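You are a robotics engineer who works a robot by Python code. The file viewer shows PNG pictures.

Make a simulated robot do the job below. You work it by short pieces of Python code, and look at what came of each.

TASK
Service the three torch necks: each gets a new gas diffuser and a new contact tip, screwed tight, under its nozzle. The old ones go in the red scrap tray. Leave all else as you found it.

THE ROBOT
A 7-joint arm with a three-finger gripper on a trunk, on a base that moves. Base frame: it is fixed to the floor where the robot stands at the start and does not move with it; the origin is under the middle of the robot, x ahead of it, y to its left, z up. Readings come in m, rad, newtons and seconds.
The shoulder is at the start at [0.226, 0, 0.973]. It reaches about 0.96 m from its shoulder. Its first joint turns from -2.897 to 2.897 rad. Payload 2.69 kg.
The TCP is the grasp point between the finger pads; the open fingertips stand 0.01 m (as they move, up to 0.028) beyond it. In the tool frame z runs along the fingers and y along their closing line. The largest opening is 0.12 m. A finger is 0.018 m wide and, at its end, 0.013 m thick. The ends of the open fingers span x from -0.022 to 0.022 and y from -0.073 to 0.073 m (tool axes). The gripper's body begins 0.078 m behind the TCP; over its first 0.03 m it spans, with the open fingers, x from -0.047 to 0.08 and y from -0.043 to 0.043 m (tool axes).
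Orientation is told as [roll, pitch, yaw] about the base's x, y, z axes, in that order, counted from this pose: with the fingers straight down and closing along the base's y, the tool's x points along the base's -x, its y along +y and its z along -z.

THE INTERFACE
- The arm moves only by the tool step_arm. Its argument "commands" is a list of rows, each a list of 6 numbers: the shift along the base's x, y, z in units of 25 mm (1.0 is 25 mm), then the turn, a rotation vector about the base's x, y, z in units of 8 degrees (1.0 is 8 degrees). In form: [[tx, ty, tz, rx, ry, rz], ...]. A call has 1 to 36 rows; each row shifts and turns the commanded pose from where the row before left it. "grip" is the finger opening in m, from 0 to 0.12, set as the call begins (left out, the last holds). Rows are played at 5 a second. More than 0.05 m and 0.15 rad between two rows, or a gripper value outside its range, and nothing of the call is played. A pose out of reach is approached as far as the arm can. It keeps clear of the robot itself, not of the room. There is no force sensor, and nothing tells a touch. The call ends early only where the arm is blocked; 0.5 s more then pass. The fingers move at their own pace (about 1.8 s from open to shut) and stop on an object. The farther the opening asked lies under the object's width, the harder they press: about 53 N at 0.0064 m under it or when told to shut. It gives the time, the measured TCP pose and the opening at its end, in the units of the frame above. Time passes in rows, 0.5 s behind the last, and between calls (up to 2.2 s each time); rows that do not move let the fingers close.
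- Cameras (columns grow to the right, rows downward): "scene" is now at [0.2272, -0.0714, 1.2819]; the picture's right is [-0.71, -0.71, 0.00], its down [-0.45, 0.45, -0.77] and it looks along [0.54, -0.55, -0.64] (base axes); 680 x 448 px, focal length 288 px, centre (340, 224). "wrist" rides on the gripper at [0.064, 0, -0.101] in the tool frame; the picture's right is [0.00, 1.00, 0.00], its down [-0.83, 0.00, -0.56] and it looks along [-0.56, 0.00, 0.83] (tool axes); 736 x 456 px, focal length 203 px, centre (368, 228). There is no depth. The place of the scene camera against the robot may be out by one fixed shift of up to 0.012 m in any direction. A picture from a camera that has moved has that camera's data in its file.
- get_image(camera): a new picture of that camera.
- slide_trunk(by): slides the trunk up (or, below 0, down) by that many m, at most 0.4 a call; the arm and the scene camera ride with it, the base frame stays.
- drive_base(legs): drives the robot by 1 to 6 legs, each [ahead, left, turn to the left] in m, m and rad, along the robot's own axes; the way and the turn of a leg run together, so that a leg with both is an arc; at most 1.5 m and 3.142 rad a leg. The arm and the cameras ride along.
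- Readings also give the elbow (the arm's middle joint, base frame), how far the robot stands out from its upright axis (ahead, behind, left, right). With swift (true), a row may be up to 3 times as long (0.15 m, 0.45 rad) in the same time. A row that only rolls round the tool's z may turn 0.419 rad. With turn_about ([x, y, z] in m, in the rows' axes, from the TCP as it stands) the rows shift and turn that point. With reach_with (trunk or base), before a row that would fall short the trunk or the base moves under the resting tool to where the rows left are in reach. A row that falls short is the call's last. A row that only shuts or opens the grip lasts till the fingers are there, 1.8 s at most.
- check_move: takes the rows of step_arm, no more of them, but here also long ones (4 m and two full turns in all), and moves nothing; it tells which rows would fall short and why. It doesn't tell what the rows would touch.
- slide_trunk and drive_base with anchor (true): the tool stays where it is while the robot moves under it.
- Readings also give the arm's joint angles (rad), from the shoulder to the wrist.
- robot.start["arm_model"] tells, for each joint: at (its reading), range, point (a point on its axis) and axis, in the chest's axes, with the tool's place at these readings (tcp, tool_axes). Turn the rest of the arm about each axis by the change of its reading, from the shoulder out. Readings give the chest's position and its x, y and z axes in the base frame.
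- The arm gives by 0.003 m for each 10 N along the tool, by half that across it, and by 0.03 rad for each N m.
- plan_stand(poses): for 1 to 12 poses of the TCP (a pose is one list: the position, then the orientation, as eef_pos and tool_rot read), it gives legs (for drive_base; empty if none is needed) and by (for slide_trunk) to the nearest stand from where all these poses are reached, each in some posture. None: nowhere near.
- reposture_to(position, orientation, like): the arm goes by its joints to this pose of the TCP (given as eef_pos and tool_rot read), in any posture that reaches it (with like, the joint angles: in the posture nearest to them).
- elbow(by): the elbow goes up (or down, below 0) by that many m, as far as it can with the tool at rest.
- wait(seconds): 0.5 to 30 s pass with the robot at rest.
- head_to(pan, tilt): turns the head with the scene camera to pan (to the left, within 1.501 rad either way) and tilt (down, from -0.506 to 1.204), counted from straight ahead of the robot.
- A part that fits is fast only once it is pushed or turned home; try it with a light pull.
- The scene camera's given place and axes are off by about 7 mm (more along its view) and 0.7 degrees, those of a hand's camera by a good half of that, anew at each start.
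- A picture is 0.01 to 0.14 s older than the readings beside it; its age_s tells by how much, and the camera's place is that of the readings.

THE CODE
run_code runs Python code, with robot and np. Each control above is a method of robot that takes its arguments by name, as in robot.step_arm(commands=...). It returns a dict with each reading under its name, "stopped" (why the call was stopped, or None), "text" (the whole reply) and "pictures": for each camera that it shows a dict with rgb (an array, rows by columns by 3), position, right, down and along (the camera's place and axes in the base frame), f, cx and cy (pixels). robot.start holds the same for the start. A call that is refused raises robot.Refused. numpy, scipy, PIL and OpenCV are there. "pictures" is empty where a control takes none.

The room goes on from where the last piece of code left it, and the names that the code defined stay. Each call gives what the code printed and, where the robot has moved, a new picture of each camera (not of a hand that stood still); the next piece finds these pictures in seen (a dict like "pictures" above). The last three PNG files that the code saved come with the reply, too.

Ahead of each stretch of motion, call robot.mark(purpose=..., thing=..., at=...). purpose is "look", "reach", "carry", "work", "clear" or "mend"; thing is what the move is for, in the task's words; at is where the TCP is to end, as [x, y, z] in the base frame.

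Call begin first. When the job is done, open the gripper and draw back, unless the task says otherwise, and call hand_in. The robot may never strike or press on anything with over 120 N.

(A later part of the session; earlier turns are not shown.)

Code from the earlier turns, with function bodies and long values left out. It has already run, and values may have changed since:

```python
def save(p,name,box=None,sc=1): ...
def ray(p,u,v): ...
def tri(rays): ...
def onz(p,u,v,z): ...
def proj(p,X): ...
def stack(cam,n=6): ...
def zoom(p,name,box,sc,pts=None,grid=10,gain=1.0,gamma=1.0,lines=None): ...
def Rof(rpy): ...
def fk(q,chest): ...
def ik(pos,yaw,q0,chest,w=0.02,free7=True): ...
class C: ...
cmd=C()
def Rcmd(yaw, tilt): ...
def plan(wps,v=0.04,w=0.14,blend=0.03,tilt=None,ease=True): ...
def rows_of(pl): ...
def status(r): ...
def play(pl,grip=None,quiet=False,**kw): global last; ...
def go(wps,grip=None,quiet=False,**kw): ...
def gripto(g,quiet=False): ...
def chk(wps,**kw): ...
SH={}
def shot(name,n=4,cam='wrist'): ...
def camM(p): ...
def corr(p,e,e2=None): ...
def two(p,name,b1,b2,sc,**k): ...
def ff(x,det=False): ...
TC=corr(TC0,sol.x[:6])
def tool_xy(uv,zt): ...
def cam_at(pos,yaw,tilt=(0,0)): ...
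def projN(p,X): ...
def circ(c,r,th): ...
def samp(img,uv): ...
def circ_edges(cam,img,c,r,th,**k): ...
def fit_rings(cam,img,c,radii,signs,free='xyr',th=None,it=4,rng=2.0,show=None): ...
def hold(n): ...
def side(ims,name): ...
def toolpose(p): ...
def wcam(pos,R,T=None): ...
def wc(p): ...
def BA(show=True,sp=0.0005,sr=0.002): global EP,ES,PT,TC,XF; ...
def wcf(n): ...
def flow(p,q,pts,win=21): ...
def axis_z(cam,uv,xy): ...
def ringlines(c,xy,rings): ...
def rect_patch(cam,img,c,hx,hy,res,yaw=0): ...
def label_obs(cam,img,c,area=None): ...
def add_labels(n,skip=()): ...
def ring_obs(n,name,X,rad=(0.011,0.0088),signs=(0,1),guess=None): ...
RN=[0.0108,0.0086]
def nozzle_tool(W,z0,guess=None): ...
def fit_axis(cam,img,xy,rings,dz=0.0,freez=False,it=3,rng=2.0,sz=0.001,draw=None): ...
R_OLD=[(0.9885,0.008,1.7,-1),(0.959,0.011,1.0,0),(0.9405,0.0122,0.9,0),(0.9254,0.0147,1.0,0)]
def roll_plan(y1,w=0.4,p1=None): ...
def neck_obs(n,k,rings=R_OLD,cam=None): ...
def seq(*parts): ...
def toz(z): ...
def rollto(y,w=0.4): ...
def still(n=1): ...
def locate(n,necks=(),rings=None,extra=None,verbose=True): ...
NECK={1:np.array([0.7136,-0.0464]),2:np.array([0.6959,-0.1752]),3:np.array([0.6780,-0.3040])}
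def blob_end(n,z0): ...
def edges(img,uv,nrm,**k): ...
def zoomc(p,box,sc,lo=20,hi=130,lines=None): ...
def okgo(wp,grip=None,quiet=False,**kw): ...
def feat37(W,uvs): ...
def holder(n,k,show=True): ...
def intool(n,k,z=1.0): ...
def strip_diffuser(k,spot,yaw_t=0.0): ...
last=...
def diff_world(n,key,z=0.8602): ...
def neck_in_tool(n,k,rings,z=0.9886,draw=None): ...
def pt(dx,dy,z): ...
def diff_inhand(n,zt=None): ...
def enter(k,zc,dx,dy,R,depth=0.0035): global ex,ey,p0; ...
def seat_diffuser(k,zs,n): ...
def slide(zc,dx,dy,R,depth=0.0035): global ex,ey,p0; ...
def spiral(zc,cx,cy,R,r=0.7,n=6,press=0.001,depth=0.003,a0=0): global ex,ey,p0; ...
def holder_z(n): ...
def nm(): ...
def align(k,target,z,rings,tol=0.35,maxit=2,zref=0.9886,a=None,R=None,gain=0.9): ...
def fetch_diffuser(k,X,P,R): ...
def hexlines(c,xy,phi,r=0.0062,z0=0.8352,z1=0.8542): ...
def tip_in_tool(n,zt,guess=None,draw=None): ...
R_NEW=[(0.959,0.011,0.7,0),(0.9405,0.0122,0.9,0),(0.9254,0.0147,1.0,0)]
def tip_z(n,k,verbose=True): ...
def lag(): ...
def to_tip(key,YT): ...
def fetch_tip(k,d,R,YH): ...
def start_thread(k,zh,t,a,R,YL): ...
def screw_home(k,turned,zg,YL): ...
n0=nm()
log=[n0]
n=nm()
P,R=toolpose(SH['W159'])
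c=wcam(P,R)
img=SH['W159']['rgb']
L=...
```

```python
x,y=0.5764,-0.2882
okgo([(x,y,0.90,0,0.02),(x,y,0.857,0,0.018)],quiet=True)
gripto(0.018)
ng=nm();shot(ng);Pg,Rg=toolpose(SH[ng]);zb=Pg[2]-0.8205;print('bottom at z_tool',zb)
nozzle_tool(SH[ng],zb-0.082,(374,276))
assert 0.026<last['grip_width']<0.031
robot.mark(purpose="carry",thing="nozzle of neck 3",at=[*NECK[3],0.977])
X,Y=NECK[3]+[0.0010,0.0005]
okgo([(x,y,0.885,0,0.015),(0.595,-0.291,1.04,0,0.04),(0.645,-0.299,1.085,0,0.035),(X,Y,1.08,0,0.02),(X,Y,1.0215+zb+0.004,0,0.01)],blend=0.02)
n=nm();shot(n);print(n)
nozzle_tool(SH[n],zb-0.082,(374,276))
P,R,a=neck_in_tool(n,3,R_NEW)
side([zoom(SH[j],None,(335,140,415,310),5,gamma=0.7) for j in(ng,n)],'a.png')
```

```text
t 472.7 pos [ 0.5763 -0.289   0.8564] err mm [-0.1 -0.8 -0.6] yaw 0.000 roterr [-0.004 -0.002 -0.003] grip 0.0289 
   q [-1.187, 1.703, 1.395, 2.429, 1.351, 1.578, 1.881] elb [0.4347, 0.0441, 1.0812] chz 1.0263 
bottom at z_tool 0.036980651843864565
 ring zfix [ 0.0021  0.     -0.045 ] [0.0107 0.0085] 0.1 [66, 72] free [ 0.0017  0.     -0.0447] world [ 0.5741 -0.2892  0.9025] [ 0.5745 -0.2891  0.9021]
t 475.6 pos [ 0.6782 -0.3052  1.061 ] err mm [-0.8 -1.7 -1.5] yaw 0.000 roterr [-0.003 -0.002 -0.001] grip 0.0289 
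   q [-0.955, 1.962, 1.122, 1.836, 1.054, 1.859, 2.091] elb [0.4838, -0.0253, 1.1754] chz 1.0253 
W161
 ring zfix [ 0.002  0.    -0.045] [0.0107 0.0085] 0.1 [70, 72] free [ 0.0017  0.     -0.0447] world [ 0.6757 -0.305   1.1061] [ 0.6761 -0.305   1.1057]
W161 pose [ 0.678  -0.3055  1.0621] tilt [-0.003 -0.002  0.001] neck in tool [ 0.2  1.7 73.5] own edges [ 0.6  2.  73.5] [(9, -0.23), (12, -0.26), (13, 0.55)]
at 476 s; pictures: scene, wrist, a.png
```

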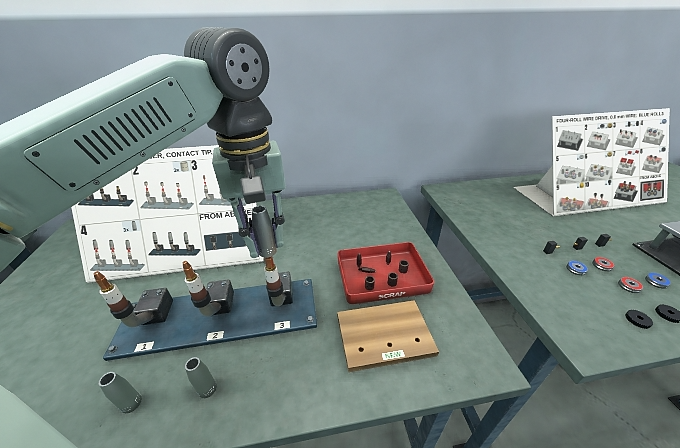

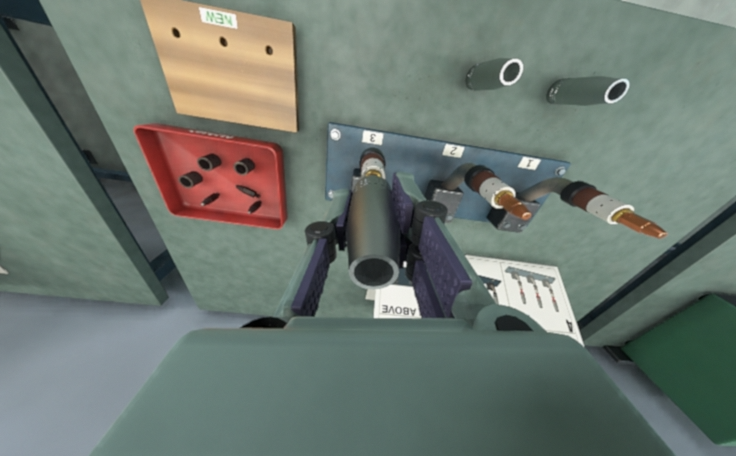

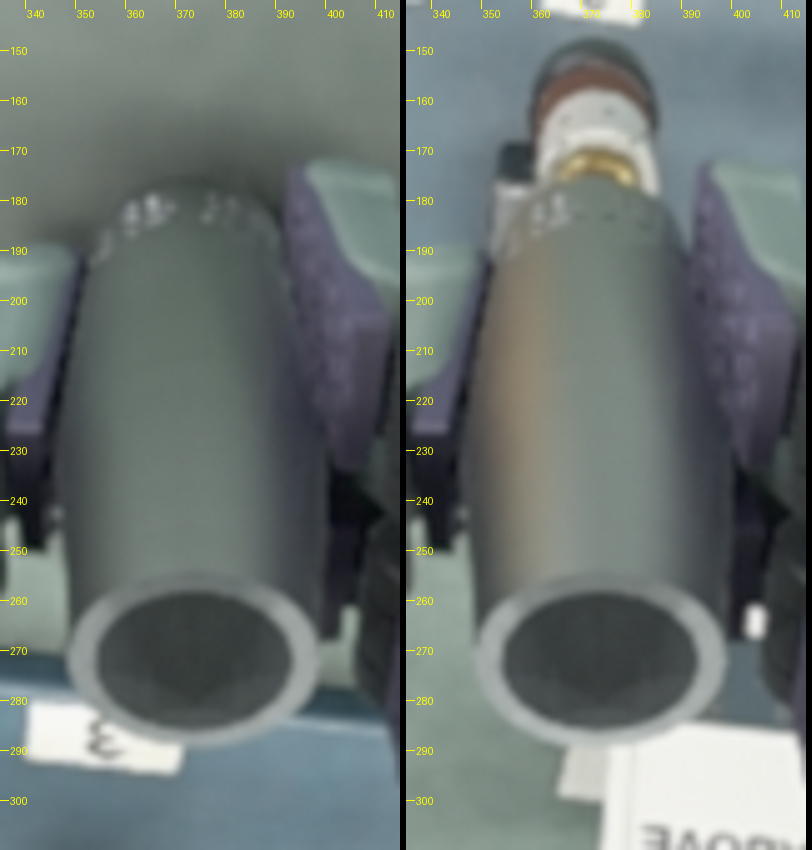

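```python
def mouth(n,zb,draw=None,r=0.0147,g=(0.001,0.0005)):
    x,per,L=fit_axis(TC,SH[n]['rgb'],np.array(g),[(zb,r,1.15,0)],rng=2.0)
    print(n,'mouth in tool',(x*1000).round(2),per)
    return x[:2],L
ims=[]
for j in('W160','W161'):
    m,L=mouth(j,0.0368)
    ims.append(zoom(SH[j],None,(345,140,400,215),11,gamma=0.7,lines=L))
side(ims,'a.png')
# the nozzle as it sat on the neck at the start, for comparison
for j in sorted([k for k in SH if k.startswith('W') and k[1:].isdigit()],key=lambda s:int(s[1:]))[:22]:
    P_,R_=toolpose(SH[j]);print(j,P_.round(4),round(SH[j].get('grip',0),4))
```

```text
W160 mouth in tool [ 0.78  1.08 -0.  ] [(11, -0.05)]
W161 mouth in tool [ 2.18  0.36 -0.  ] [(10, -0.03)]
W2 [ 0.3564 -0.6327  1.01  ] 0
W3 [ 0.5687 -0.4207  1.0851] 0.0701
W4 [ 0.6875 -0.295   1.0596] 0.0601
W5 [ 0.6784 -0.3062  0.9754] 0.0601
W6 [ 0.6804 -0.3045  0.9754] 0.0291
W7 [ 0.6805 -0.3041  0.9848] 0.0291
W8 [ 0.5763 -0.2884  0.8832] 0.0291
W9 [ 0.5779 -0.2878  0.8576] 0.0291
W10 [ 0.5771 -0.2877  0.8549] 0.0291
W11 [ 0.5771 -0.2878  0.855 ] 0.0546
W12 [ 0.6977 -0.1714  1.0422] 0.0546
W13 [ 0.6966 -0.1763  0.9739] 0.0546
W14 [ 0.6975 -0.1749  0.9777] 0.0288
W15 [ 0.5937 -0.162   0.8555] 0.0288
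W16 [ 0.5935 -0.1613  0.8548] 0.0549
W17 [ 0.7141 -0.0464  0.9784] 0.0549
W18 [ 0.7169 -0.0474  0.9782] 0.029
W19 [ 0.6098 -0.0414  0.8564] 0.029
W20 [ 0.6112 -0.0413  0.8542] 0.0547
W21 [ 0.7136 -0.0475  1.0192] 0.0547
W22 [ 0.7139 -0.0474  1.0203] 0.0112
W23 [ 0.7142 -0.0472  1.0207] 0.0109
at 476 s; pictures: a.png
```

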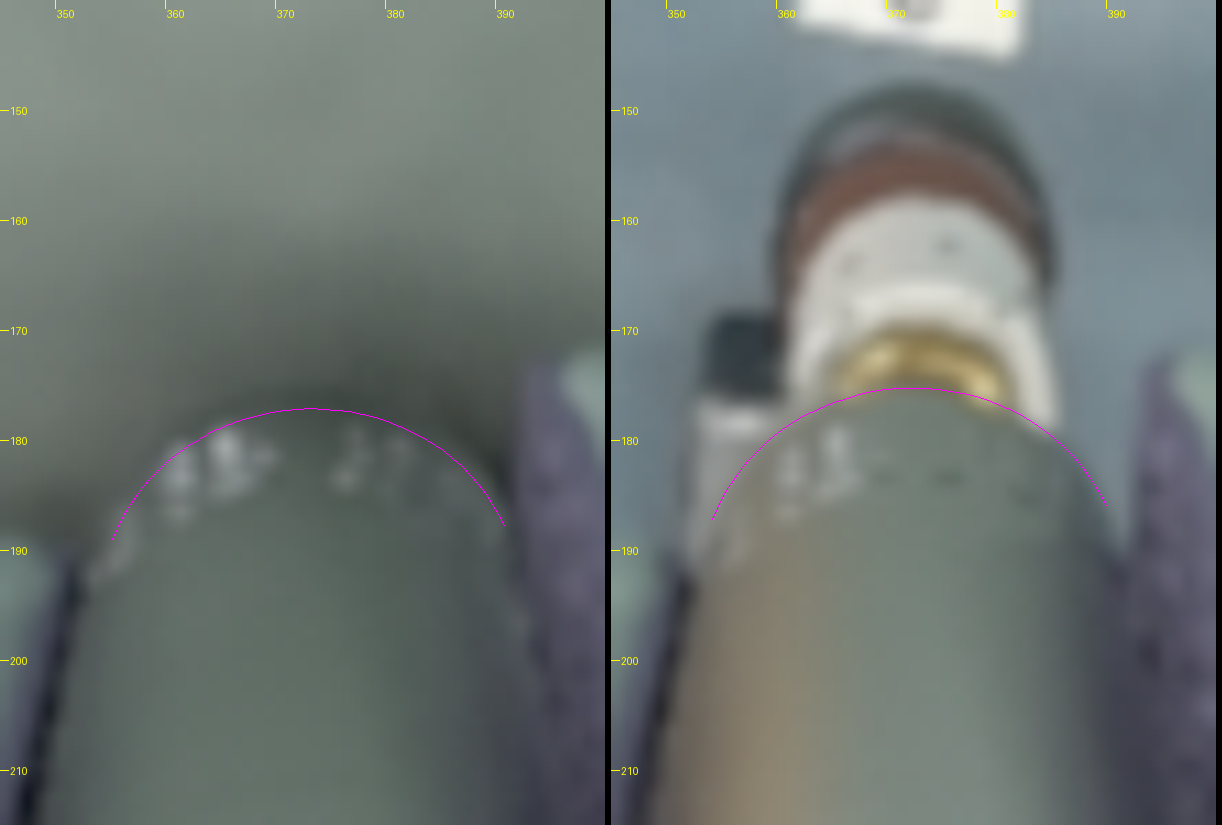

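```python
zb=0.0368;M=np.array([1.9,0.3])
d=a[:2]*1000-M;p=cmd.p+R@np.r_[d/1000,0]
okgo([(p[0],p[1],1.05,0,0.008),(p[0],p[1],0.9845+zb+0.003,0,0.012)])
n=nm();shot(n);P,R,a=neck_in_tool(n,3,R_NEW);m,L=mouth(n,zb,g=M/1000);print('neck - mouth',(a[:2]*1000-M).round(2))
zoom(SH[n],'a.png',(345,140,400,215),11,gamma=0.7,lines=L)
```

```text
t 477.3 pos [ 0.6795 -0.3036  1.0241] err mm [-1.  -1.6 -0.2] yaw 0.000 roterr [-0.003 -0.002 -0.003] grip 0.0289 
   q [-0.976, 1.927, 1.175, 1.901, 1.094, 1.798, 2.086] elb [0.4816, -0.0185, 1.1589] chz 1.0237 
W162 pose [ 0.6791 -0.3037  1.0249] tilt [-0.004 -0.002  0.   ] neck in tool [ 1.2 -0.2 36.3] own edges [ 1.5 -0.1 36.3] [(9, -0.26), (12, -0.3), (14, 0.43)]
W162 mouth in tool [ 2.26  0.31 -0.  ] [(15, 0.05)]
neck - mouth [-0.56 -0.46]
at 477 s; pictures: scene, wrist, a.png
```

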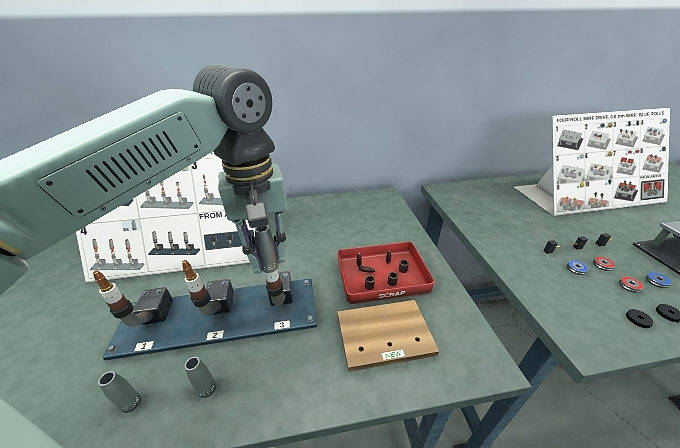

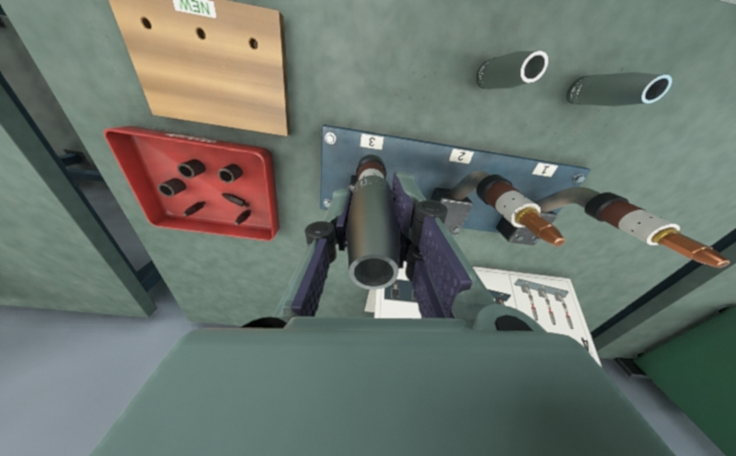

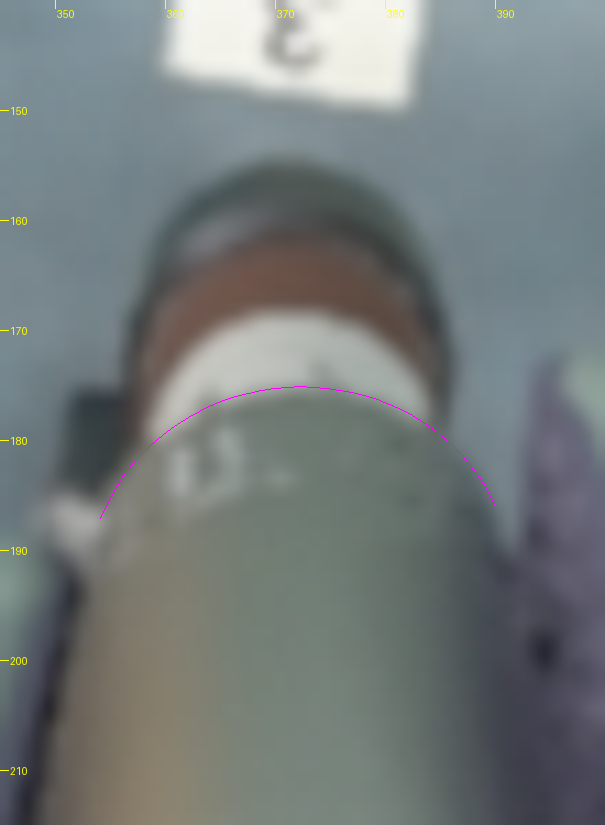

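```python
M=np.array([2.1,0.3])
d=a[:2]*1000-M;p=cmd.p+R@np.r_[d*0.8/1000,0]
def lower(p,zs): return play([(np.r_[p[:2],z],cmd.yaw,cmd.tilt) for z in zs])
lower(p,[1.022,1.018,1.014])
assert last['eef_pos'][2]<1.017,'on the diffuser'
lower(p,[1.008,1.002,0.998])
n=nm();shot(n);P,R,a=neck_in_tool(n,3,R_NEW[1:],z=0.959);m,L=mouth(n,zb,g=M/1000);print('neck - mouth',(a[:2]*1000-M).round(2))
nozzle_tool(SH[n],zb-0.082,(374,276))
zoom(SH[n],'a.png',(345,140,400,215),11,gamma=0.7,lines=L)
```

```text
t 478.3 pos [ 0.681  -0.3042  1.0154] err mm [-0.1 -1.9  1.4] yaw 0.000 roterr [-0.003 -0.002 -0.001] grip 0.0289 
   q [-0.974, 1.913, 1.192, 1.915, 1.112, 1.784, 2.082] elb [0.4846, -0.0152, 1.1581] chz 1.0237 
t 479.3 pos [ 0.6814 -0.3044  0.9985] err mm [ 0.3 -2.1  0.5] yaw 0.000 roterr [-0.003 -0.002 -0.001] grip 0.0289 
   q [-0.979, 1.892, 1.215, 1.943, 1.134, 1.761, 2.073] elb [0.4867, -0.0131, 1.1482] chz 1.0237 
W163 pose [ 0.6805 -0.3041  0.9986] tilt [-0.003 -0.002  0.   ] neck in tool [ 2.6  0.2 39.6] own edges [ 2.6  0.1 39.6] [(12, -0.26), (14, 0.19)]
W163 mouth in tool [ 2.59  0.24 -0.  ] [(16, -0.05)]
neck - mouth [ 0.47 -0.12]
 ring zfix [ 0.0021  0.     -0.0452] [0.0107 0.0085] 0.1 [70, 72] free [ 0.0013  0.     -0.0445] world [ 0.679  -0.3045  1.0438] [ 0.6798 -0.3045  1.0431]
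at 479 s; pictures: scene, wrist, a.png
```

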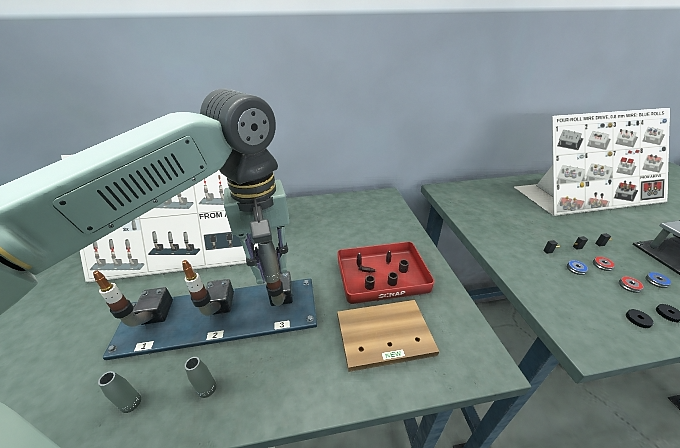

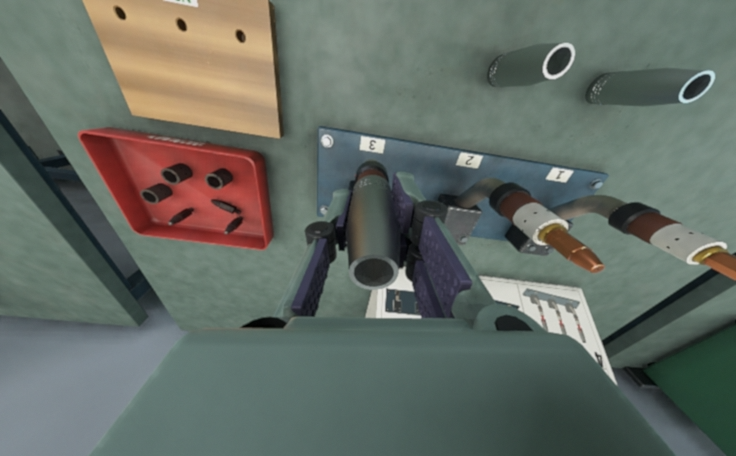

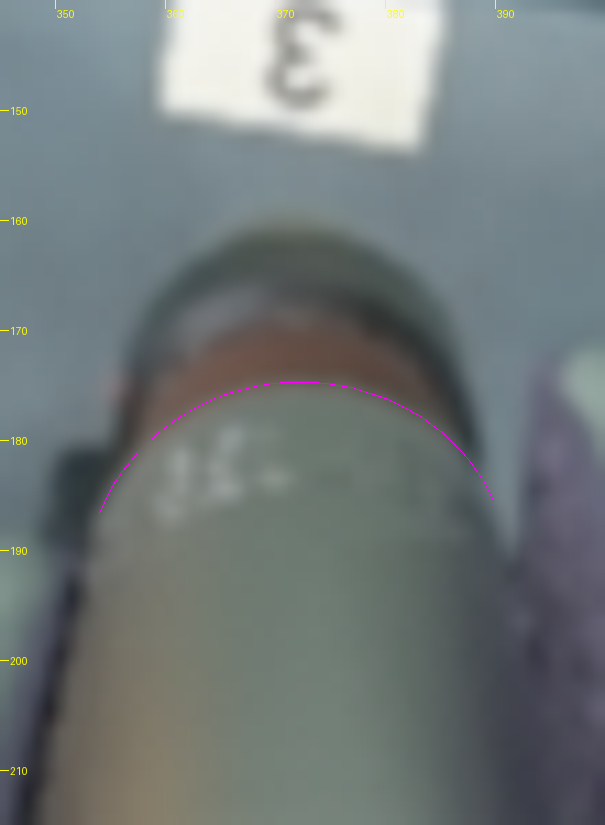

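```python
robot.mark(purpose="work",thing="nozzle of neck 3",at=[*NECK[3],0.977])
p=cmd.p+[-0.0003,0,0]
lower(p,[0.994,0.989])
assert last['eef_pos'][2]<0.9925,'on the insulator'
lower(p,[0.984,0.979,0.974])
n=nm();shot(n);P,R,a=neck_in_tool(n,3,R_NEW[2:],z=0.94);m,L=mouth(n,zb,g=M/1000)
nozzle_tool(SH[n],zb-0.082,(374,276))
side([zoom(SH[j],None,(340,140,410,300),5,gamma=0.7) for j in('W6',n)],'a.png')
```

```text
t 480.0 pos [ 0.68   -0.3034  0.9916] err mm [-0.8 -1.1  2.6] yaw 0.000 roterr [-0.002  0.    -0.002] grip 0.0289 
   q [-0.979, 1.883, 1.225, 1.953, 1.143, 1.754, 2.07] elb [0.4816, -0.0074, 1.1438] chz 1.0238 
t 481.0 pos [ 0.6782 -0.3035  0.9794] err mm [-2.6 -1.2  5.4] yaw 0.000 roterr [-0.005 -0.005 -0.001] grip 0.0289 
   q [-0.984, 1.866, 1.241, 1.976, 1.166, 1.735, 2.063] elb [0.4855, -0.0047, 1.1386] chz 1.0239 
W164 pose [ 0.6795 -0.3043  0.9795] tilt [-0.006 -0.005  0.001] neck in tool [ 1.7  0.5 39.5] own edges [ 1.7  0.5 39.5] [(14, 0.0)]
W164 mouth in tool [ 2.58  0.4  -0.  ] [(16, -0.01)]
 ring zfix [ 0.002   0.     -0.0452] [0.0107 0.0084] 0.1 [69, 72] free [ 0.0012  0.0001 -0.0445] world [ 0.6769 -0.3037  1.0246] [ 0.6777 -0.3037  1.0239]
at 481 s; pictures: scene, wrist, a.png
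```

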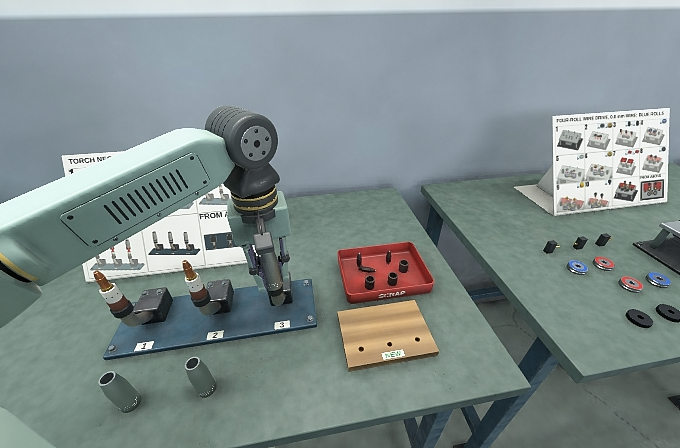

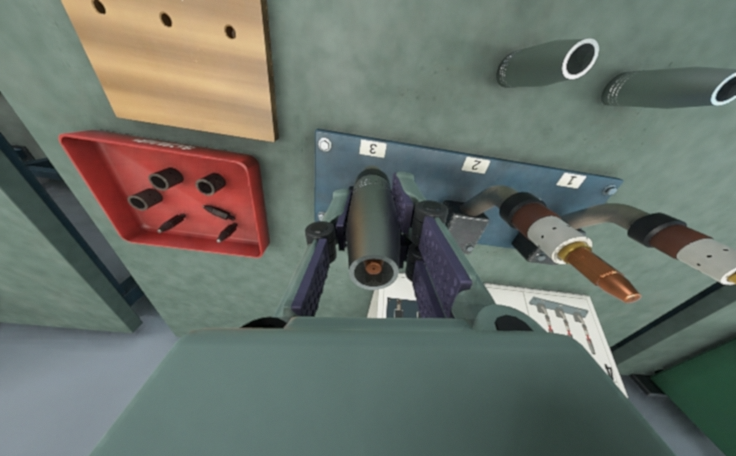

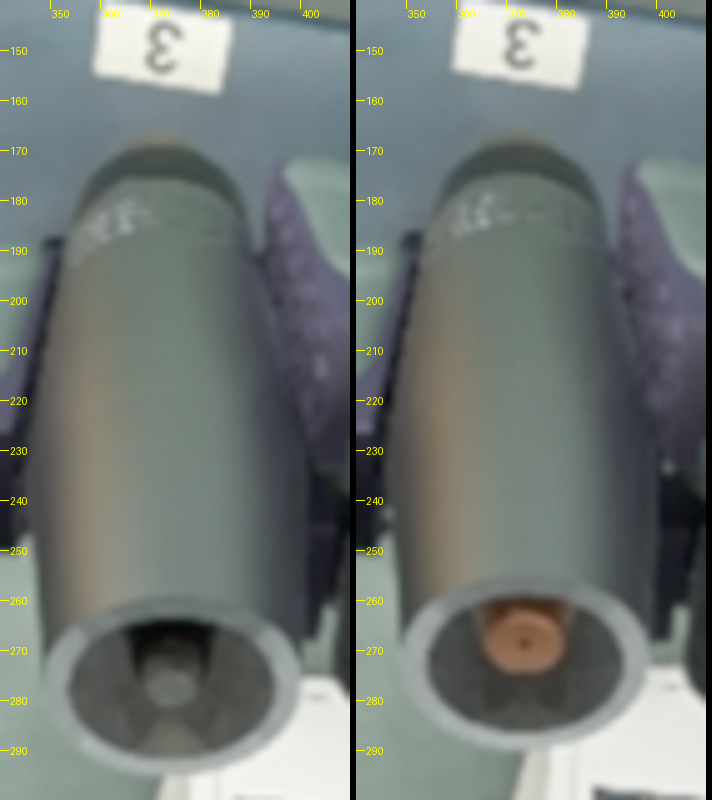

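```python
def recess(n,zb):
    W=SH[n];a,b=nozzle_tool(W,zb-0.082,(374,274))
    o=fit_rings(TC,W['rgb'],a+[0,0,0.0024],[0.0031],[-1],rng=3.0)
    uv=projN(TC,o[0]);oo,dd=ray(TC,*uv);s=(a[0]-oo[0])/dd[0];q=oo+s*dd
    print(n,'tip below rim %.2f mm'%((q[2]-a[2])*1000),'r',o[1],o[2:],'dy %.2f'%((q[1]-a[1])*1000));return q[2]-a[2]
recess('W164',zb)
lower(p,[0.971,0.968,0.968])
n1=nm();shot(n1);recess(n1,zb)
lower(p,[0.975,0.982,0.9825])
n2=nm();shot(n2);recess(n2,zb)
side([zoom(SH[j],None,(340,140,410,300),5,gamma=0.7) for j in('W164',n1,n2)],'a.png')
```

```text
ring zfix [ 0.002   0.     -0.0452] [0.0107 0.0085] 0.1 [69, 72] free [ 0.0012  0.0001 -0.0445] world [ 0.6769 -0.3037  1.0246] [ 0.6777 -0.3037  1.0239]
W164 tip below rim 2.81 mm r [0.0035] (0.19409339949320775, [72]) dy 0.00
t 481.6 pos [ 0.6779 -0.3035  0.9791] err mm [-2.9 -1.2 11.1] yaw 0.000 roterr [-0.007 -0.01  -0.   ] grip 0.0289 
   q [-0.986, 1.862, 1.243, 1.979, 1.171, 1.73, 2.059] elb [0.4826, -0.008, 1.1414] chz 1.0253 
 ring zfix [ 0.0012 -0.     -0.0452] [0.0107 0.0085] 0.1 [71, 72] free [ 0.0005  0.     -0.0445] world [ 0.6771 -0.3032  1.0237] [ 0.6778 -0.3032  1.023 ]
W165 tip below rim 2.78 mm r [0.0035] (0.09239745981270145, [72]) dy 0.04
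t 482.5 pos [ 0.6781 -0.3035  0.9796] err mm [-2.7 -1.2 -2.9] yaw 0.000 roterr [-0.007 -0.002 -0.004] grip 0.0289 
   q [-0.986, 1.864, 1.237, 1.976, 1.162, 1.737, 2.063] elb [0.4826, -0.008, 1.1414] chz 1.0235 
 ring zfix [ 0.0015 -0.     -0.0452] [0.0107 0.0085] 0.1 [68, 72] free [ 0.001   0.     -0.0447] world [ 0.6773 -0.3033  1.0252] [ 0.6778 -0.3032  1.0247]
W166 tip below rim 3.42 mm r [0.0035] (0.20008237723128258, [72]) dy -0.07
at 483 s; pictures: scene, wrist, a.png
```

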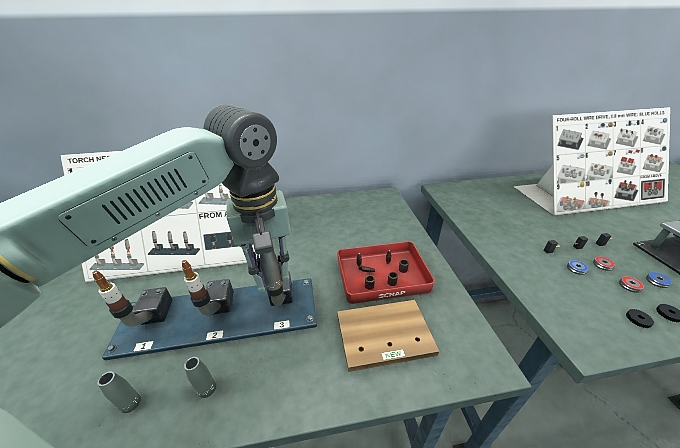

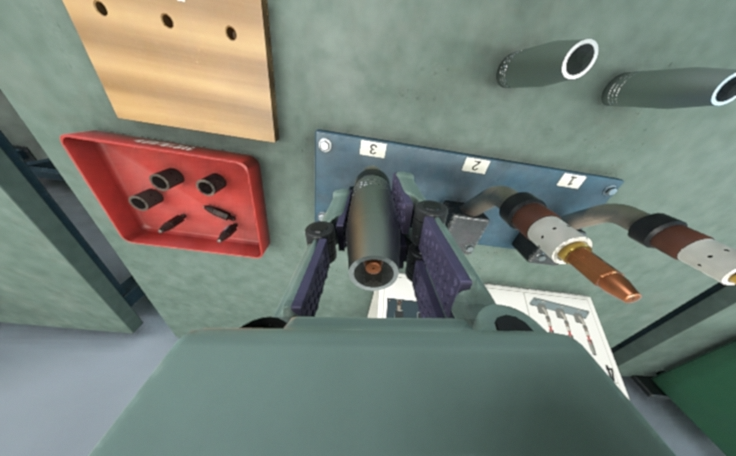

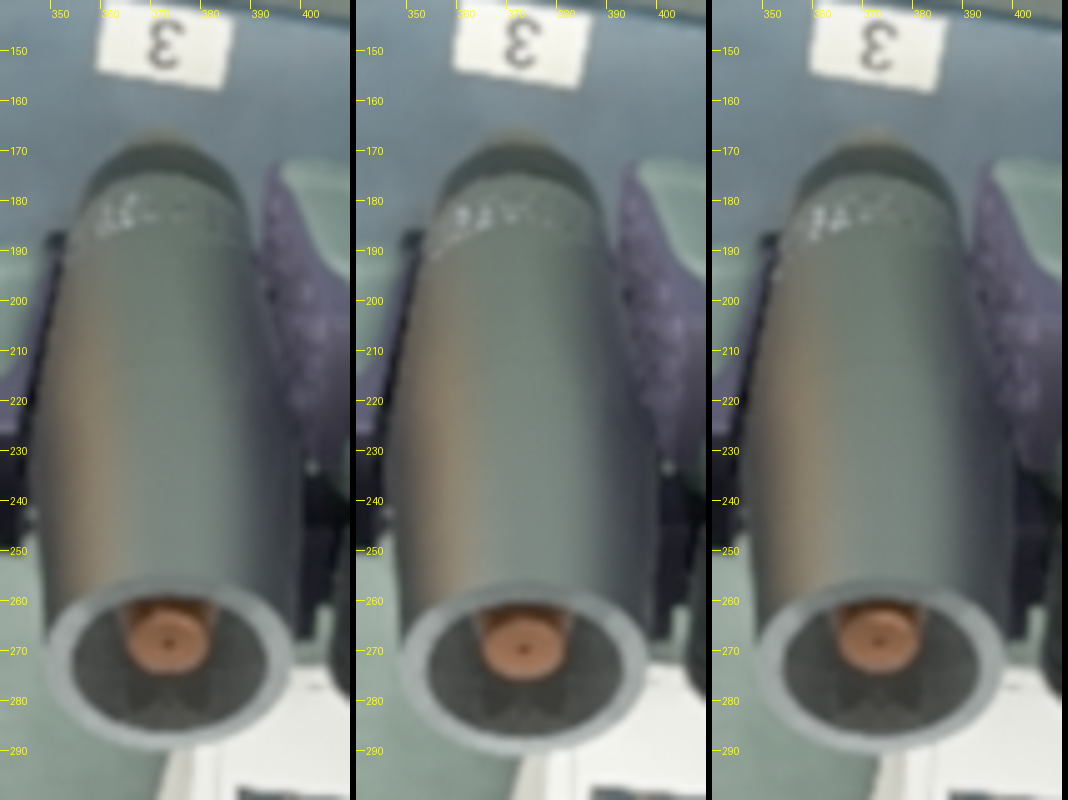

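```python
lower(p+[-0.0008,0,0],[0.9765])
robot.mark(purpose="clear",thing="nozzle of neck 3",at=[0.63,-0.30,1.0])
gripto(0.055,quiet=True)
n=nm();shot(n);print(n)
robot.mark(purpose="reach",thing="nozzle of neck 2",at=[0.5925,-0.162,0.857])
okgo([(0.675,-0.3025,0.988,0,0.012),(0.625,-0.298,1.0,0,0.03),(0.595,-0.20,0.975,0,0.04),(0.5935,-0.1613,0.94,0,0.025)],blend=0.02)
n=nm();shot(n);print(n)
def parked(n,g=(371,194)):
    P,R=toolpose(SH[n]);c=wcam(P,R)
    o=fit_rings(c,SH[n]['rgb'],onz(c,*g,0.9025),[0.0085],[1],free='xyr',rng=4)
    t=R.T@(o[0]-P)*1000;print(o,'tool',t.round(1));return o[0],t,R
o,t,R=parked(n)
side([zoom(SH[n],None,(345,140,400,215),8,gamma=0.7,lines=[projN(wcam(*toolpose(SH[n])),circ(o,0.0085,np.linspace(0,6.3,40)))]),zoom(SH[list(SH)[-2]],None,(340,140,410,300),4,gamma=0.7)],'a.png')
```

```text
t 483.0 pos [ 0.6779 -0.3034  0.9797] err mm [-2.1 -1.1  3.2] yaw 0.000 roterr [-0.01  -0.006 -0.003] grip 0.0289 
   q [-0.988, 1.862, 1.239, 1.979, 1.168, 1.733, 2.063] elb [0.4836, -0.0042, 1.1389] chz 1.0238 
W167
t 486.0 pos [ 0.5911 -0.1618  0.941 ] err mm [-2.4 -0.5  1. ] yaw 0.000 roterr [ 0.001 -0.    -0.003] grip 0.0547 
   q [-1.511, 1.796, 1.213, 2.248, 1.169, 1.696, 2.337] elb [0.3253, 0.0741, 1.1187] chz 1.0243 
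W168
(array([ 0.592 , -0.1617,  0.9025]), array([0.0085]), 0.008751668583229975, [72]) tool [-0.8  0.1 38.7]
at 486 s; pictures: scene, wrist, a.png
```

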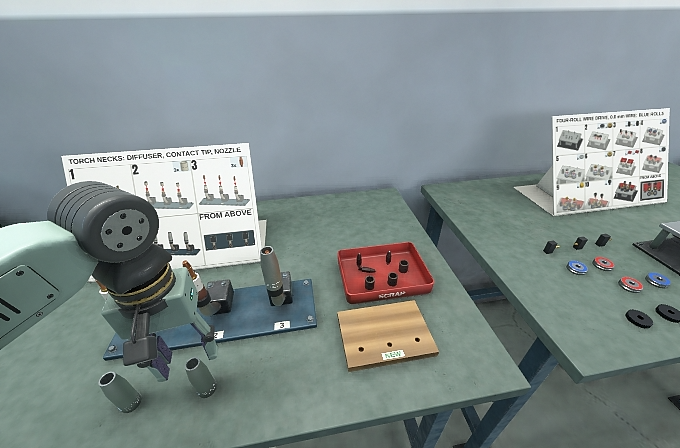

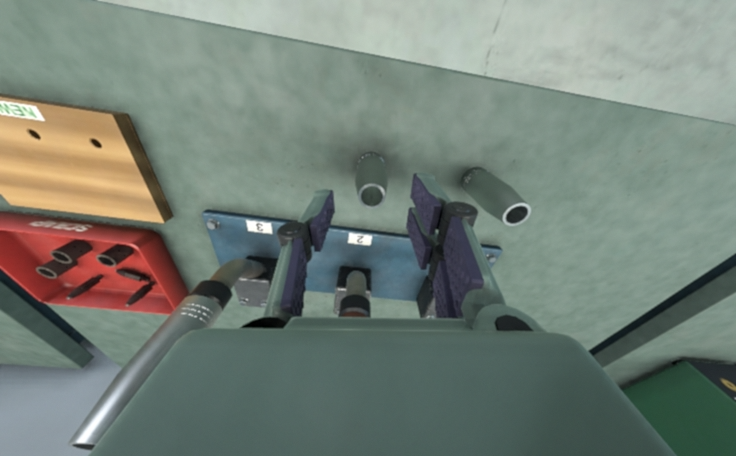

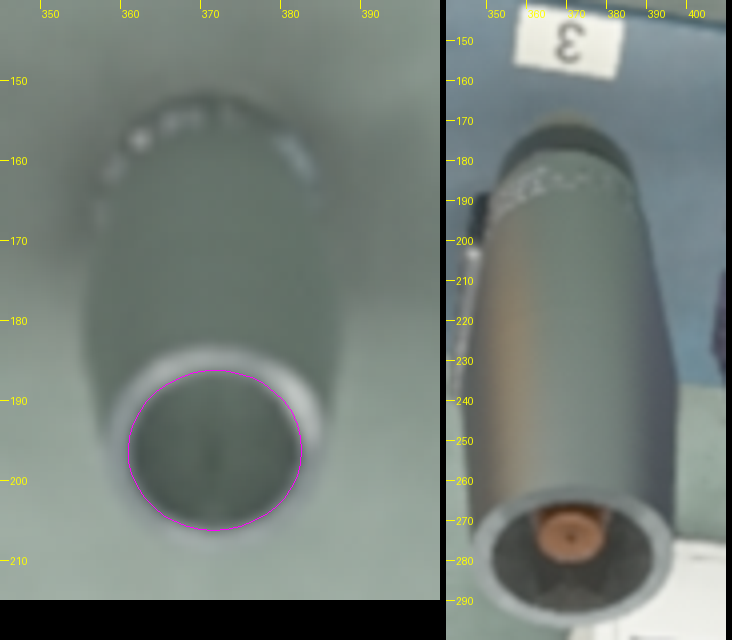

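```python
def fetch_nozzle(k,x,y):
    global zb,M,n,P,R,a
    okgo([(x,y,0.90,0,0.02),(x,y,0.857,0,0.018)],quiet=True)
    gripto(0.018)
    ng=nm();shot(ng);Pg,Rg=toolpose(SH[ng]);zb=Pg[2]-0.8205;print('bottom at z_tool',zb)
    top,_=nozzle_tool(SH[ng],zb-0.082,(374,274))
    assert 0.026<last['grip_width']<0.031
    robot.mark(purpose="carry",thing="nozzle of neck %d"%k,at=[*NECK[k],0.977])
    X,Y=NECK[k]+[0.0008+top[0],0.0015-top[1]]
    okgo([(x,y,0.885,0,0.015),(x+0.019,y+0.2*(Y-y),1.04,0,0.04),(X-0.034,y+0.7*(Y-y),1.085,0,0.035),(X,Y,1.08,0,0.02),(X,Y,1.0215+zb+0.004,0,0.01)],blend=0.02)
    n=nm();shot(n)
    top,_=nozzle_tool(SH[n],zb-0.082,(374,274))
    P,R,a=neck_in_tool(n,k,R_NEW);m,L=mouth(n,zb,g=top[:2]+[0.0002,0.0003]);M=m*1000
    print('neck - mouth',(a[:2]*1000-M).round(2))
    zoom(SH[n],'a.png',(335,140,415,310),5,gamma=0.7,lines=L)
fetch_nozzle(2,0.5933,-0.1612)
```

```text
t 488.8 pos [ 0.5913 -0.1628  0.8573] err mm [-2.  -1.6  0.3] yaw 0.000 roterr [ 0.003 -0.    -0.003] grip 0.0288 
   q [-1.51, 1.7, 1.414, 2.327, 1.372, 1.597, 2.307] elb [0.3254, 0.0816, 1.0753] chz 1.0243 
bottom at z_tool 0.03703320443327085
 ring zfix [ 0.0006  0.0006 -0.045 ] [0.0108 0.0085] 0.1 [66, 72] free [ 0.0004  0.0007 -0.0448] world [ 0.5907 -0.1614  0.9025] [ 0.591  -0.1614  0.9023]
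t 491.7 pos [ 0.6967 -0.1747  1.0633] err mm [-0.6 -0.4  0.8] yaw 0.000 roterr [ 0.003 -0.002 -0.003] grip 0.0288 
   q [-1.208, 1.991, 1.182, 1.737, 1.075, 1.848, 2.457] elb [0.4119, 0.0164, 1.1829] chz 1.0236 
 ring zfix [ 0.0007  0.0006 -0.045 ] [0.0107 0.0085] 0.1 [66, 72] free [ 0.      0.0007 -0.0444] world [ 0.6957 -0.1738  1.1074] [ 0.6964 -0.1738  1.1068]
W170 pose [ 0.6968 -0.1743  1.063 ] tilt [ 0.002 -0.002 -0.001] neck in tool [ 1.1 -1.  74.4] own edges [ 1.2 -1.  74.4] [(9, -0.1), (11, -0.56), (14, 0.26)]
W170 mouth in tool [0.81 0.42 0.  ] [(14, 0.05)]
neck - mouth [ 0.34 -1.4 ]
at 492 s; pictures: scene, wrist, a.png
```

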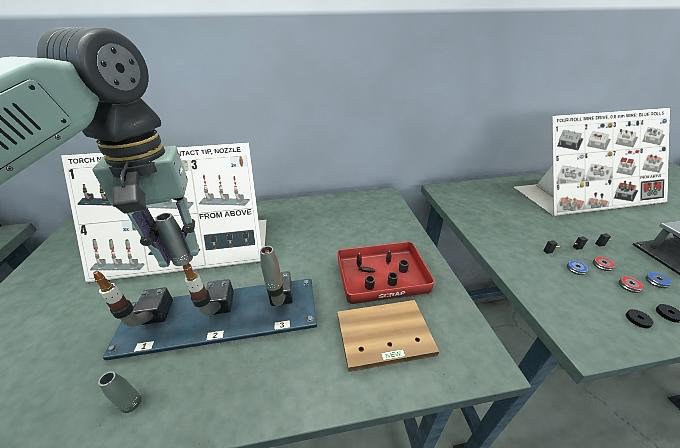

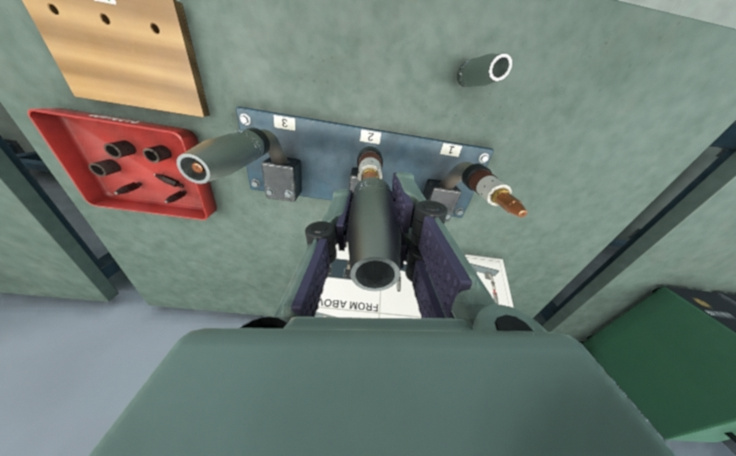

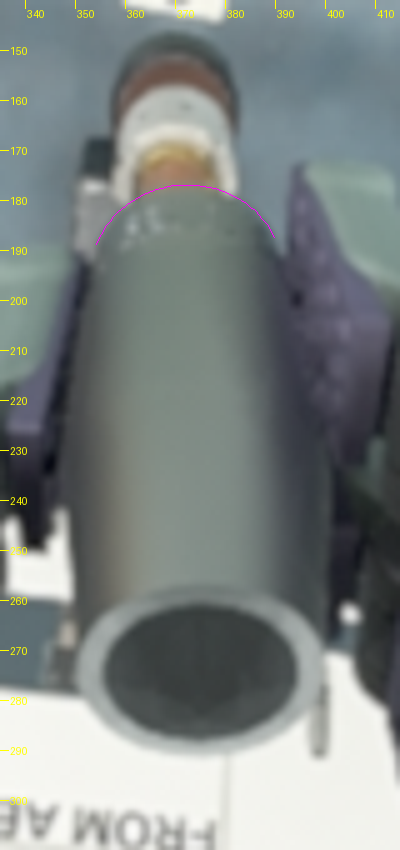

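```python
def over_diffuser(k):
    global M,n,P,R,a,p
    d=a[:2]*1000-M;p=cmd.p+R@np.r_[d*0.8/1000,0]
    okgo([(p[0],p[1],1.05,0,0.008),(p[0],p[1],0.9845+zb+0.003,0,0.012)])
    n=nm();shot(n);P,R,a=neck_in_tool(n,k,R_NEW);m,L=mouth(n,zb,g=M/1000);M=m*1000
    d=a[:2]*1000-M;print('neck - mouth',d.round(2));assert np.linalg.norm(d)<2.0
    p=cmd.p+R@np.r_[d*0.7/1000,0]
    lower(p,[1.022,1.018,1.014])
    assert last['eef_pos'][2]<1.0175,'on the diffuser'
    lower(p,[1.008,1.002,0.998])
    n=nm();shot(n);P,R,a=neck_in_tool(n,k,R_NEW[1:],z=0.959);m,L=mouth(n,zb,g=M/1000);M=m*1000;print('neck - mouth',(a[:2]*1000-M).round(2))
    zoom(SH[n],'a.png',(345,140,400,215),11,gamma=0.7,lines=L)
over_diffuser(2)
```

```text
t 493.2 pos [ 0.6972 -0.1768  1.0234] err mm [ 0.2 -1.3 -1.1] yaw 0.000 roterr [ 0.003 -0.    -0.003] grip 0.0288 
   q [-1.22, 1.939, 1.223, 1.815, 1.121, 1.794, 2.428] elb [0.4135, 0.0254, 1.1658] chz 1.0236 
W171 pose [ 0.6962 -0.1769  1.0245] tilt [ 0.002 -0.001 -0.   ] neck in tool [ 0.3  1.6 35.9] own edges [ 0.5  1.7 35.9] [(9, 0.07), (12, -0.76), (14, 0.13)]
W171 mouth in tool [ 0.86  0.14 -0.  ] [(15, -0.04)]
neck - mouth [-0.43  1.51]
t 494.2 pos [ 0.6963 -0.1758  1.0131] err mm [-1.  -1.4 -0.9] yaw 0.000 roterr [ 0.003 -0.002 -0.003] grip 0.0288 
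   q [-1.223, 1.923, 1.237, 1.833, 1.136, 1.78, 2.424] elb [0.4148, 0.0284, 1.1591] chz 1.0236 
t 495.1 pos [ 0.697  -0.1766  0.9968] err mm [-0.3 -2.2 -1.2] yaw 0.000 roterr [ 0.003 -0.    -0.001] grip 0.0288 
   q [-1.227, 1.902, 1.258, 1.859, 1.159, 1.759, 2.416] elb [0.412, 0.0335, 1.1554] chz 1.0236 
W172 pose [ 0.697  -0.1761  0.9971] tilt [ 0.002 -0.     0.001] neck in tool [ 1.1  0.8 38.1] own edges [ 1.2  0.7 38.1] [(11, -0.09), (14, 0.06)]
W172 mouth in tool [ 1.16  0.24 -0.  ] [(15, -0.05)]
neck - mouth [-0.05  0.51]
at 495 s; pictures: scene, wrist, a.png
```

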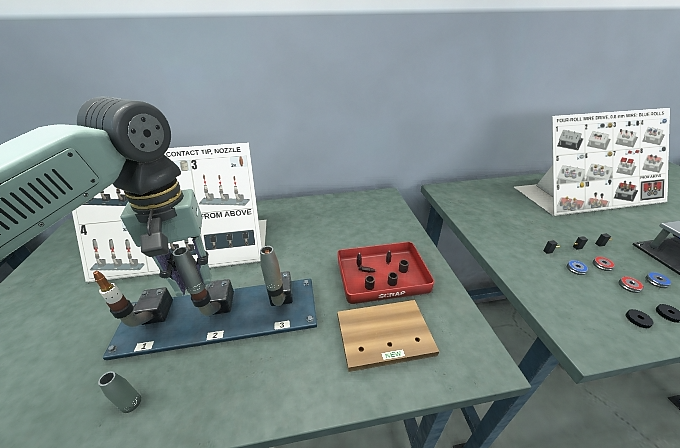

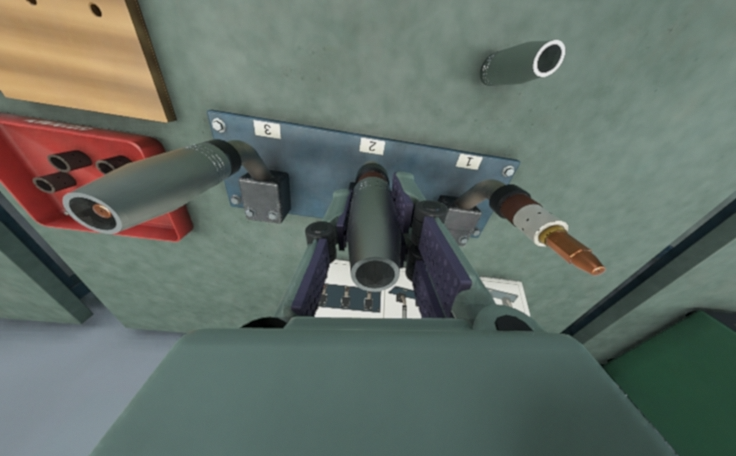

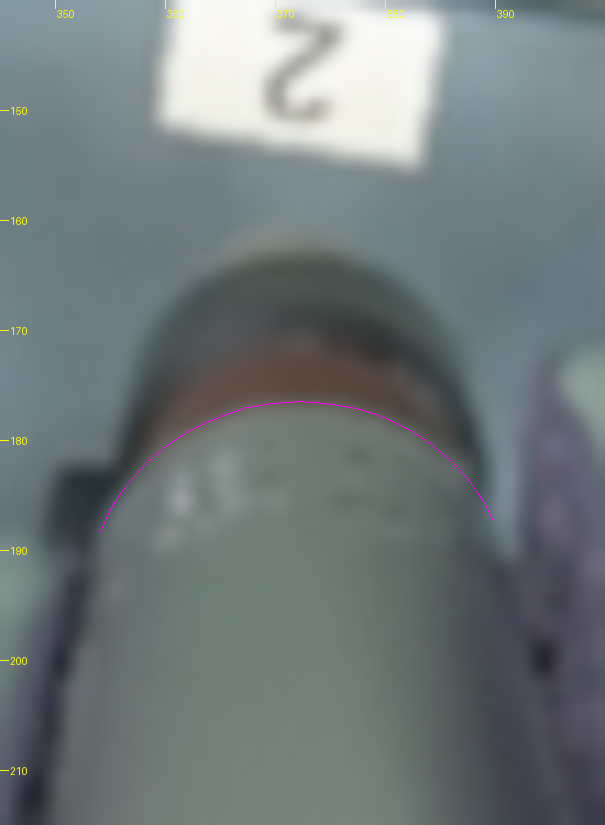

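```python
def press_nozzle(k):
    global p,n
    robot.mark(purpose="work",thing="nozzle of neck %d"%k,at=[*NECK[k],0.979])
    d=a[:2]*1000-M;p=cmd.p+R@np.r_[d*0.8/1000,0]
    lower(p,[0.995,0.989])
    assert last['eef_pos'][2]<0.9930,'on the insulator'
    lower(p,[0.984,0.979,0.974,0.971,0.968])
    n1=nm();shot(n1);recess(n1,zb);zs=toolpose(SH[n1])[0][2];print('seated z',zs)
    assert zs<0.9805
    lower(p,[0.975,zs+0.0035,zs+0.004])
    n=nm();shot(n);recess(n,zb)
    side([zoom(SH[j],None,(340,140,410,300),5,gamma=0.7) for j in('W165',n1,n)],'a.png')
press_nozzle(2)
```

```text
t 496.0 pos [ 0.697  -0.1763  0.9903] err mm [-0.4 -2.3  1.3] yaw 0.000 roterr [ 0.001 -0.002 -0.003] grip 0.0288 
   q [-1.232, 1.892, 1.265, 1.871, 1.169, 1.749, 2.414] elb [0.4111, 0.0312, 1.1472] chz 1.0238 
t 497.2 pos [ 0.6961 -0.1759  0.9798] err mm [-1.3 -1.9 11.8] yaw 0.000 roterr [ 0.001 -0.005 -0.002] grip 0.0288 
   q [-1.236, 1.881, 1.292, 1.894, 1.19, 1.719, 2.409] elb [0.413, 0.0397, 1.1458] chz 1.027 
 ring zfix [ 0.0002  0.0007 -0.045 ] [0.0106 0.0085] 0.1 [67, 72] free [-0.0008  0.0007 -0.044 ] world [ 0.6953 -0.175   1.0247] [ 0.6963 -0.175   1.0237]
W173 tip below rim 2.79 mm r [0.0035] (0.19285469777094913, [72]) dy -0.00
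seated z 0.979709815627025
t 498.1 pos [ 0.6964 -0.1757  0.9799] err mm [-1.  -1.7 -3.8] yaw 0.000 roterr [-0.001  0.002 -0.005] grip 0.0288 
   q [-1.236, 1.883, 1.288, 1.888, 1.18, 1.728, 2.412] elb [0.415, 0.0335, 1.1455] chz 1.026 
 ring zfix [ 0.0003  0.0008 -0.045 ] [0.0107 0.0085] 0.1 [68, 72] free [-0.0006  0.0008 -0.0442] world [ 0.6963 -0.175   1.025 ] [ 0.6972 -0.175   1.0242]
W174 tip below rim 3.48 mm r [0.0035] (0.09952541447329397, [72]) dy -0.26
at 498 s; pictures: scene, wrist, a.png
```

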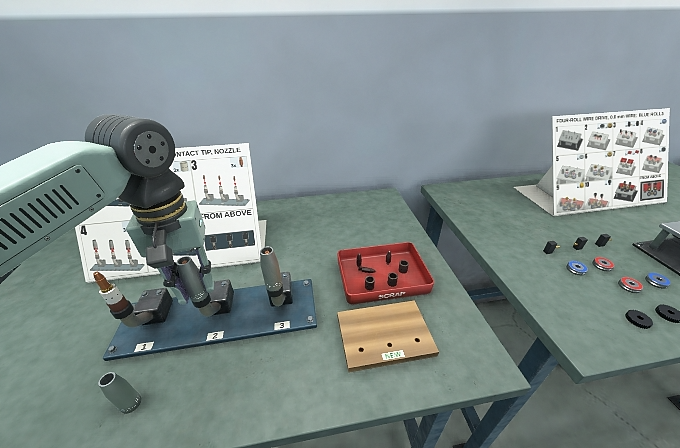

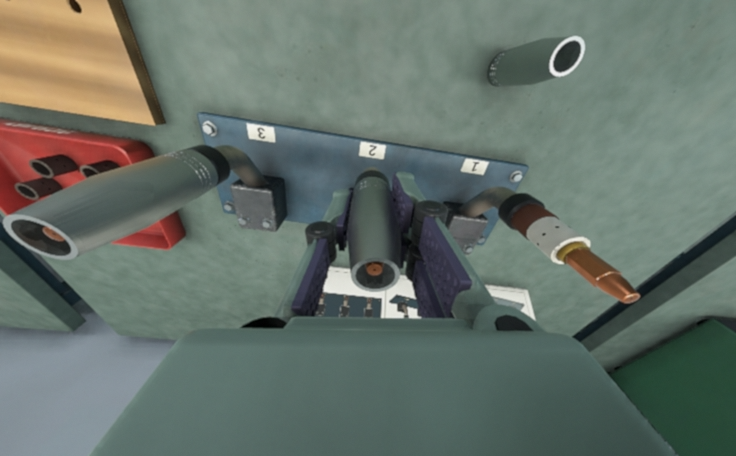

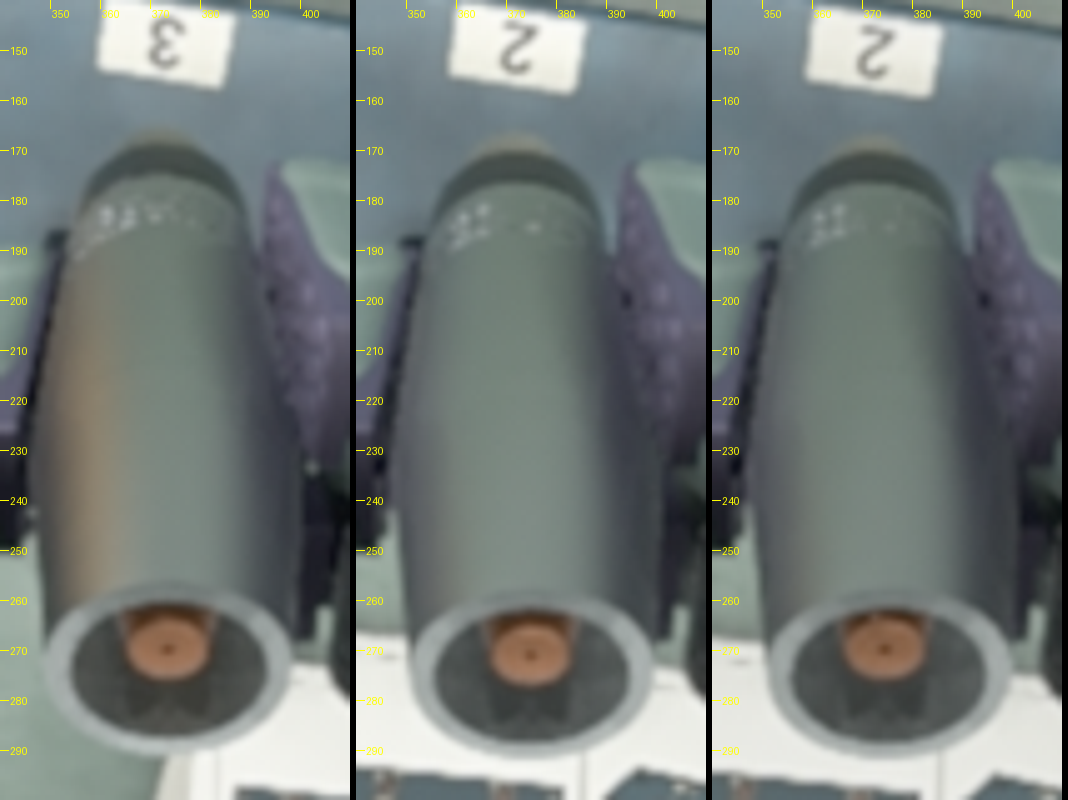

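```python
lower(p,[0.9765])
robot.mark(purpose="clear",thing="nozzle of neck 2",at=[0.642,-0.171,1.0])
gripto(0.055,quiet=True)
n=nm();shot(n);recess(n,zb)
robot.mark(purpose="reach",thing="nozzle of neck 1",at=[0.608,-0.0415,0.857])
okgo([(0.692,-0.1740,0.988,0,0.012),(0.642,-0.170,1.0,0,0.03),(0.611,-0.078,0.975,0,0.04),(0.6088,-0.0408,0.94,0,0.025)],blend=0.02)
n=nm();shot(n);print(n)
o,t,R=parked(n)
zoom(SH[n],'a.png',(345,140,400,215),8,gamma=0.7,lines=[projN(wcam(*toolpose(SH[n])),circ(o,0.0085,np.linspace(0,6.3,40)))])
```

```text
t 498.6 pos [ 0.6963 -0.1758  0.9801] err mm [-1.1 -1.8  3.6] yaw 0.000 roterr [ 0.001 -0.003 -0.003] grip 0.0288 
   q [-1.236, 1.88, 1.29, 1.89, 1.185, 1.726, 2.41] elb [0.412, 0.0369, 1.1444] chz 1.0271 
 ring zfix [-0.0002 -0.0002 -0.045 ] [0.0113 0.0085] 0.26 [34, 28] free [ 0.0024 -0.0003 -0.0475] world [ 0.6969 -0.1752  1.0216] [ 0.6944 -0.1753  1.0241]
W175 tip below rim 1.09 mm r [0.0036] (0.11090366524820104, [72]) dy -0.29
t 501.6 pos [ 0.6079 -0.0438  0.938 ] err mm [-0.9 -3.  -2. ] yaw 0.000 roterr [-0.001 -0.003 -0.003] grip 0.0542 
   q [-1.637, 1.723, 1.258, 2.04, 1.288, 1.773, 2.683] elb [0.2796, 0.0846, 1.0933] chz 1.0254 
W176
(array([ 0.607 , -0.0411,  0.9025]), array([0.0085]), 0.09629925095813699, [72]) tool [ 0.8  2.1 35.5]
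at 502 s; pictures: scene, wrist, a.png
```

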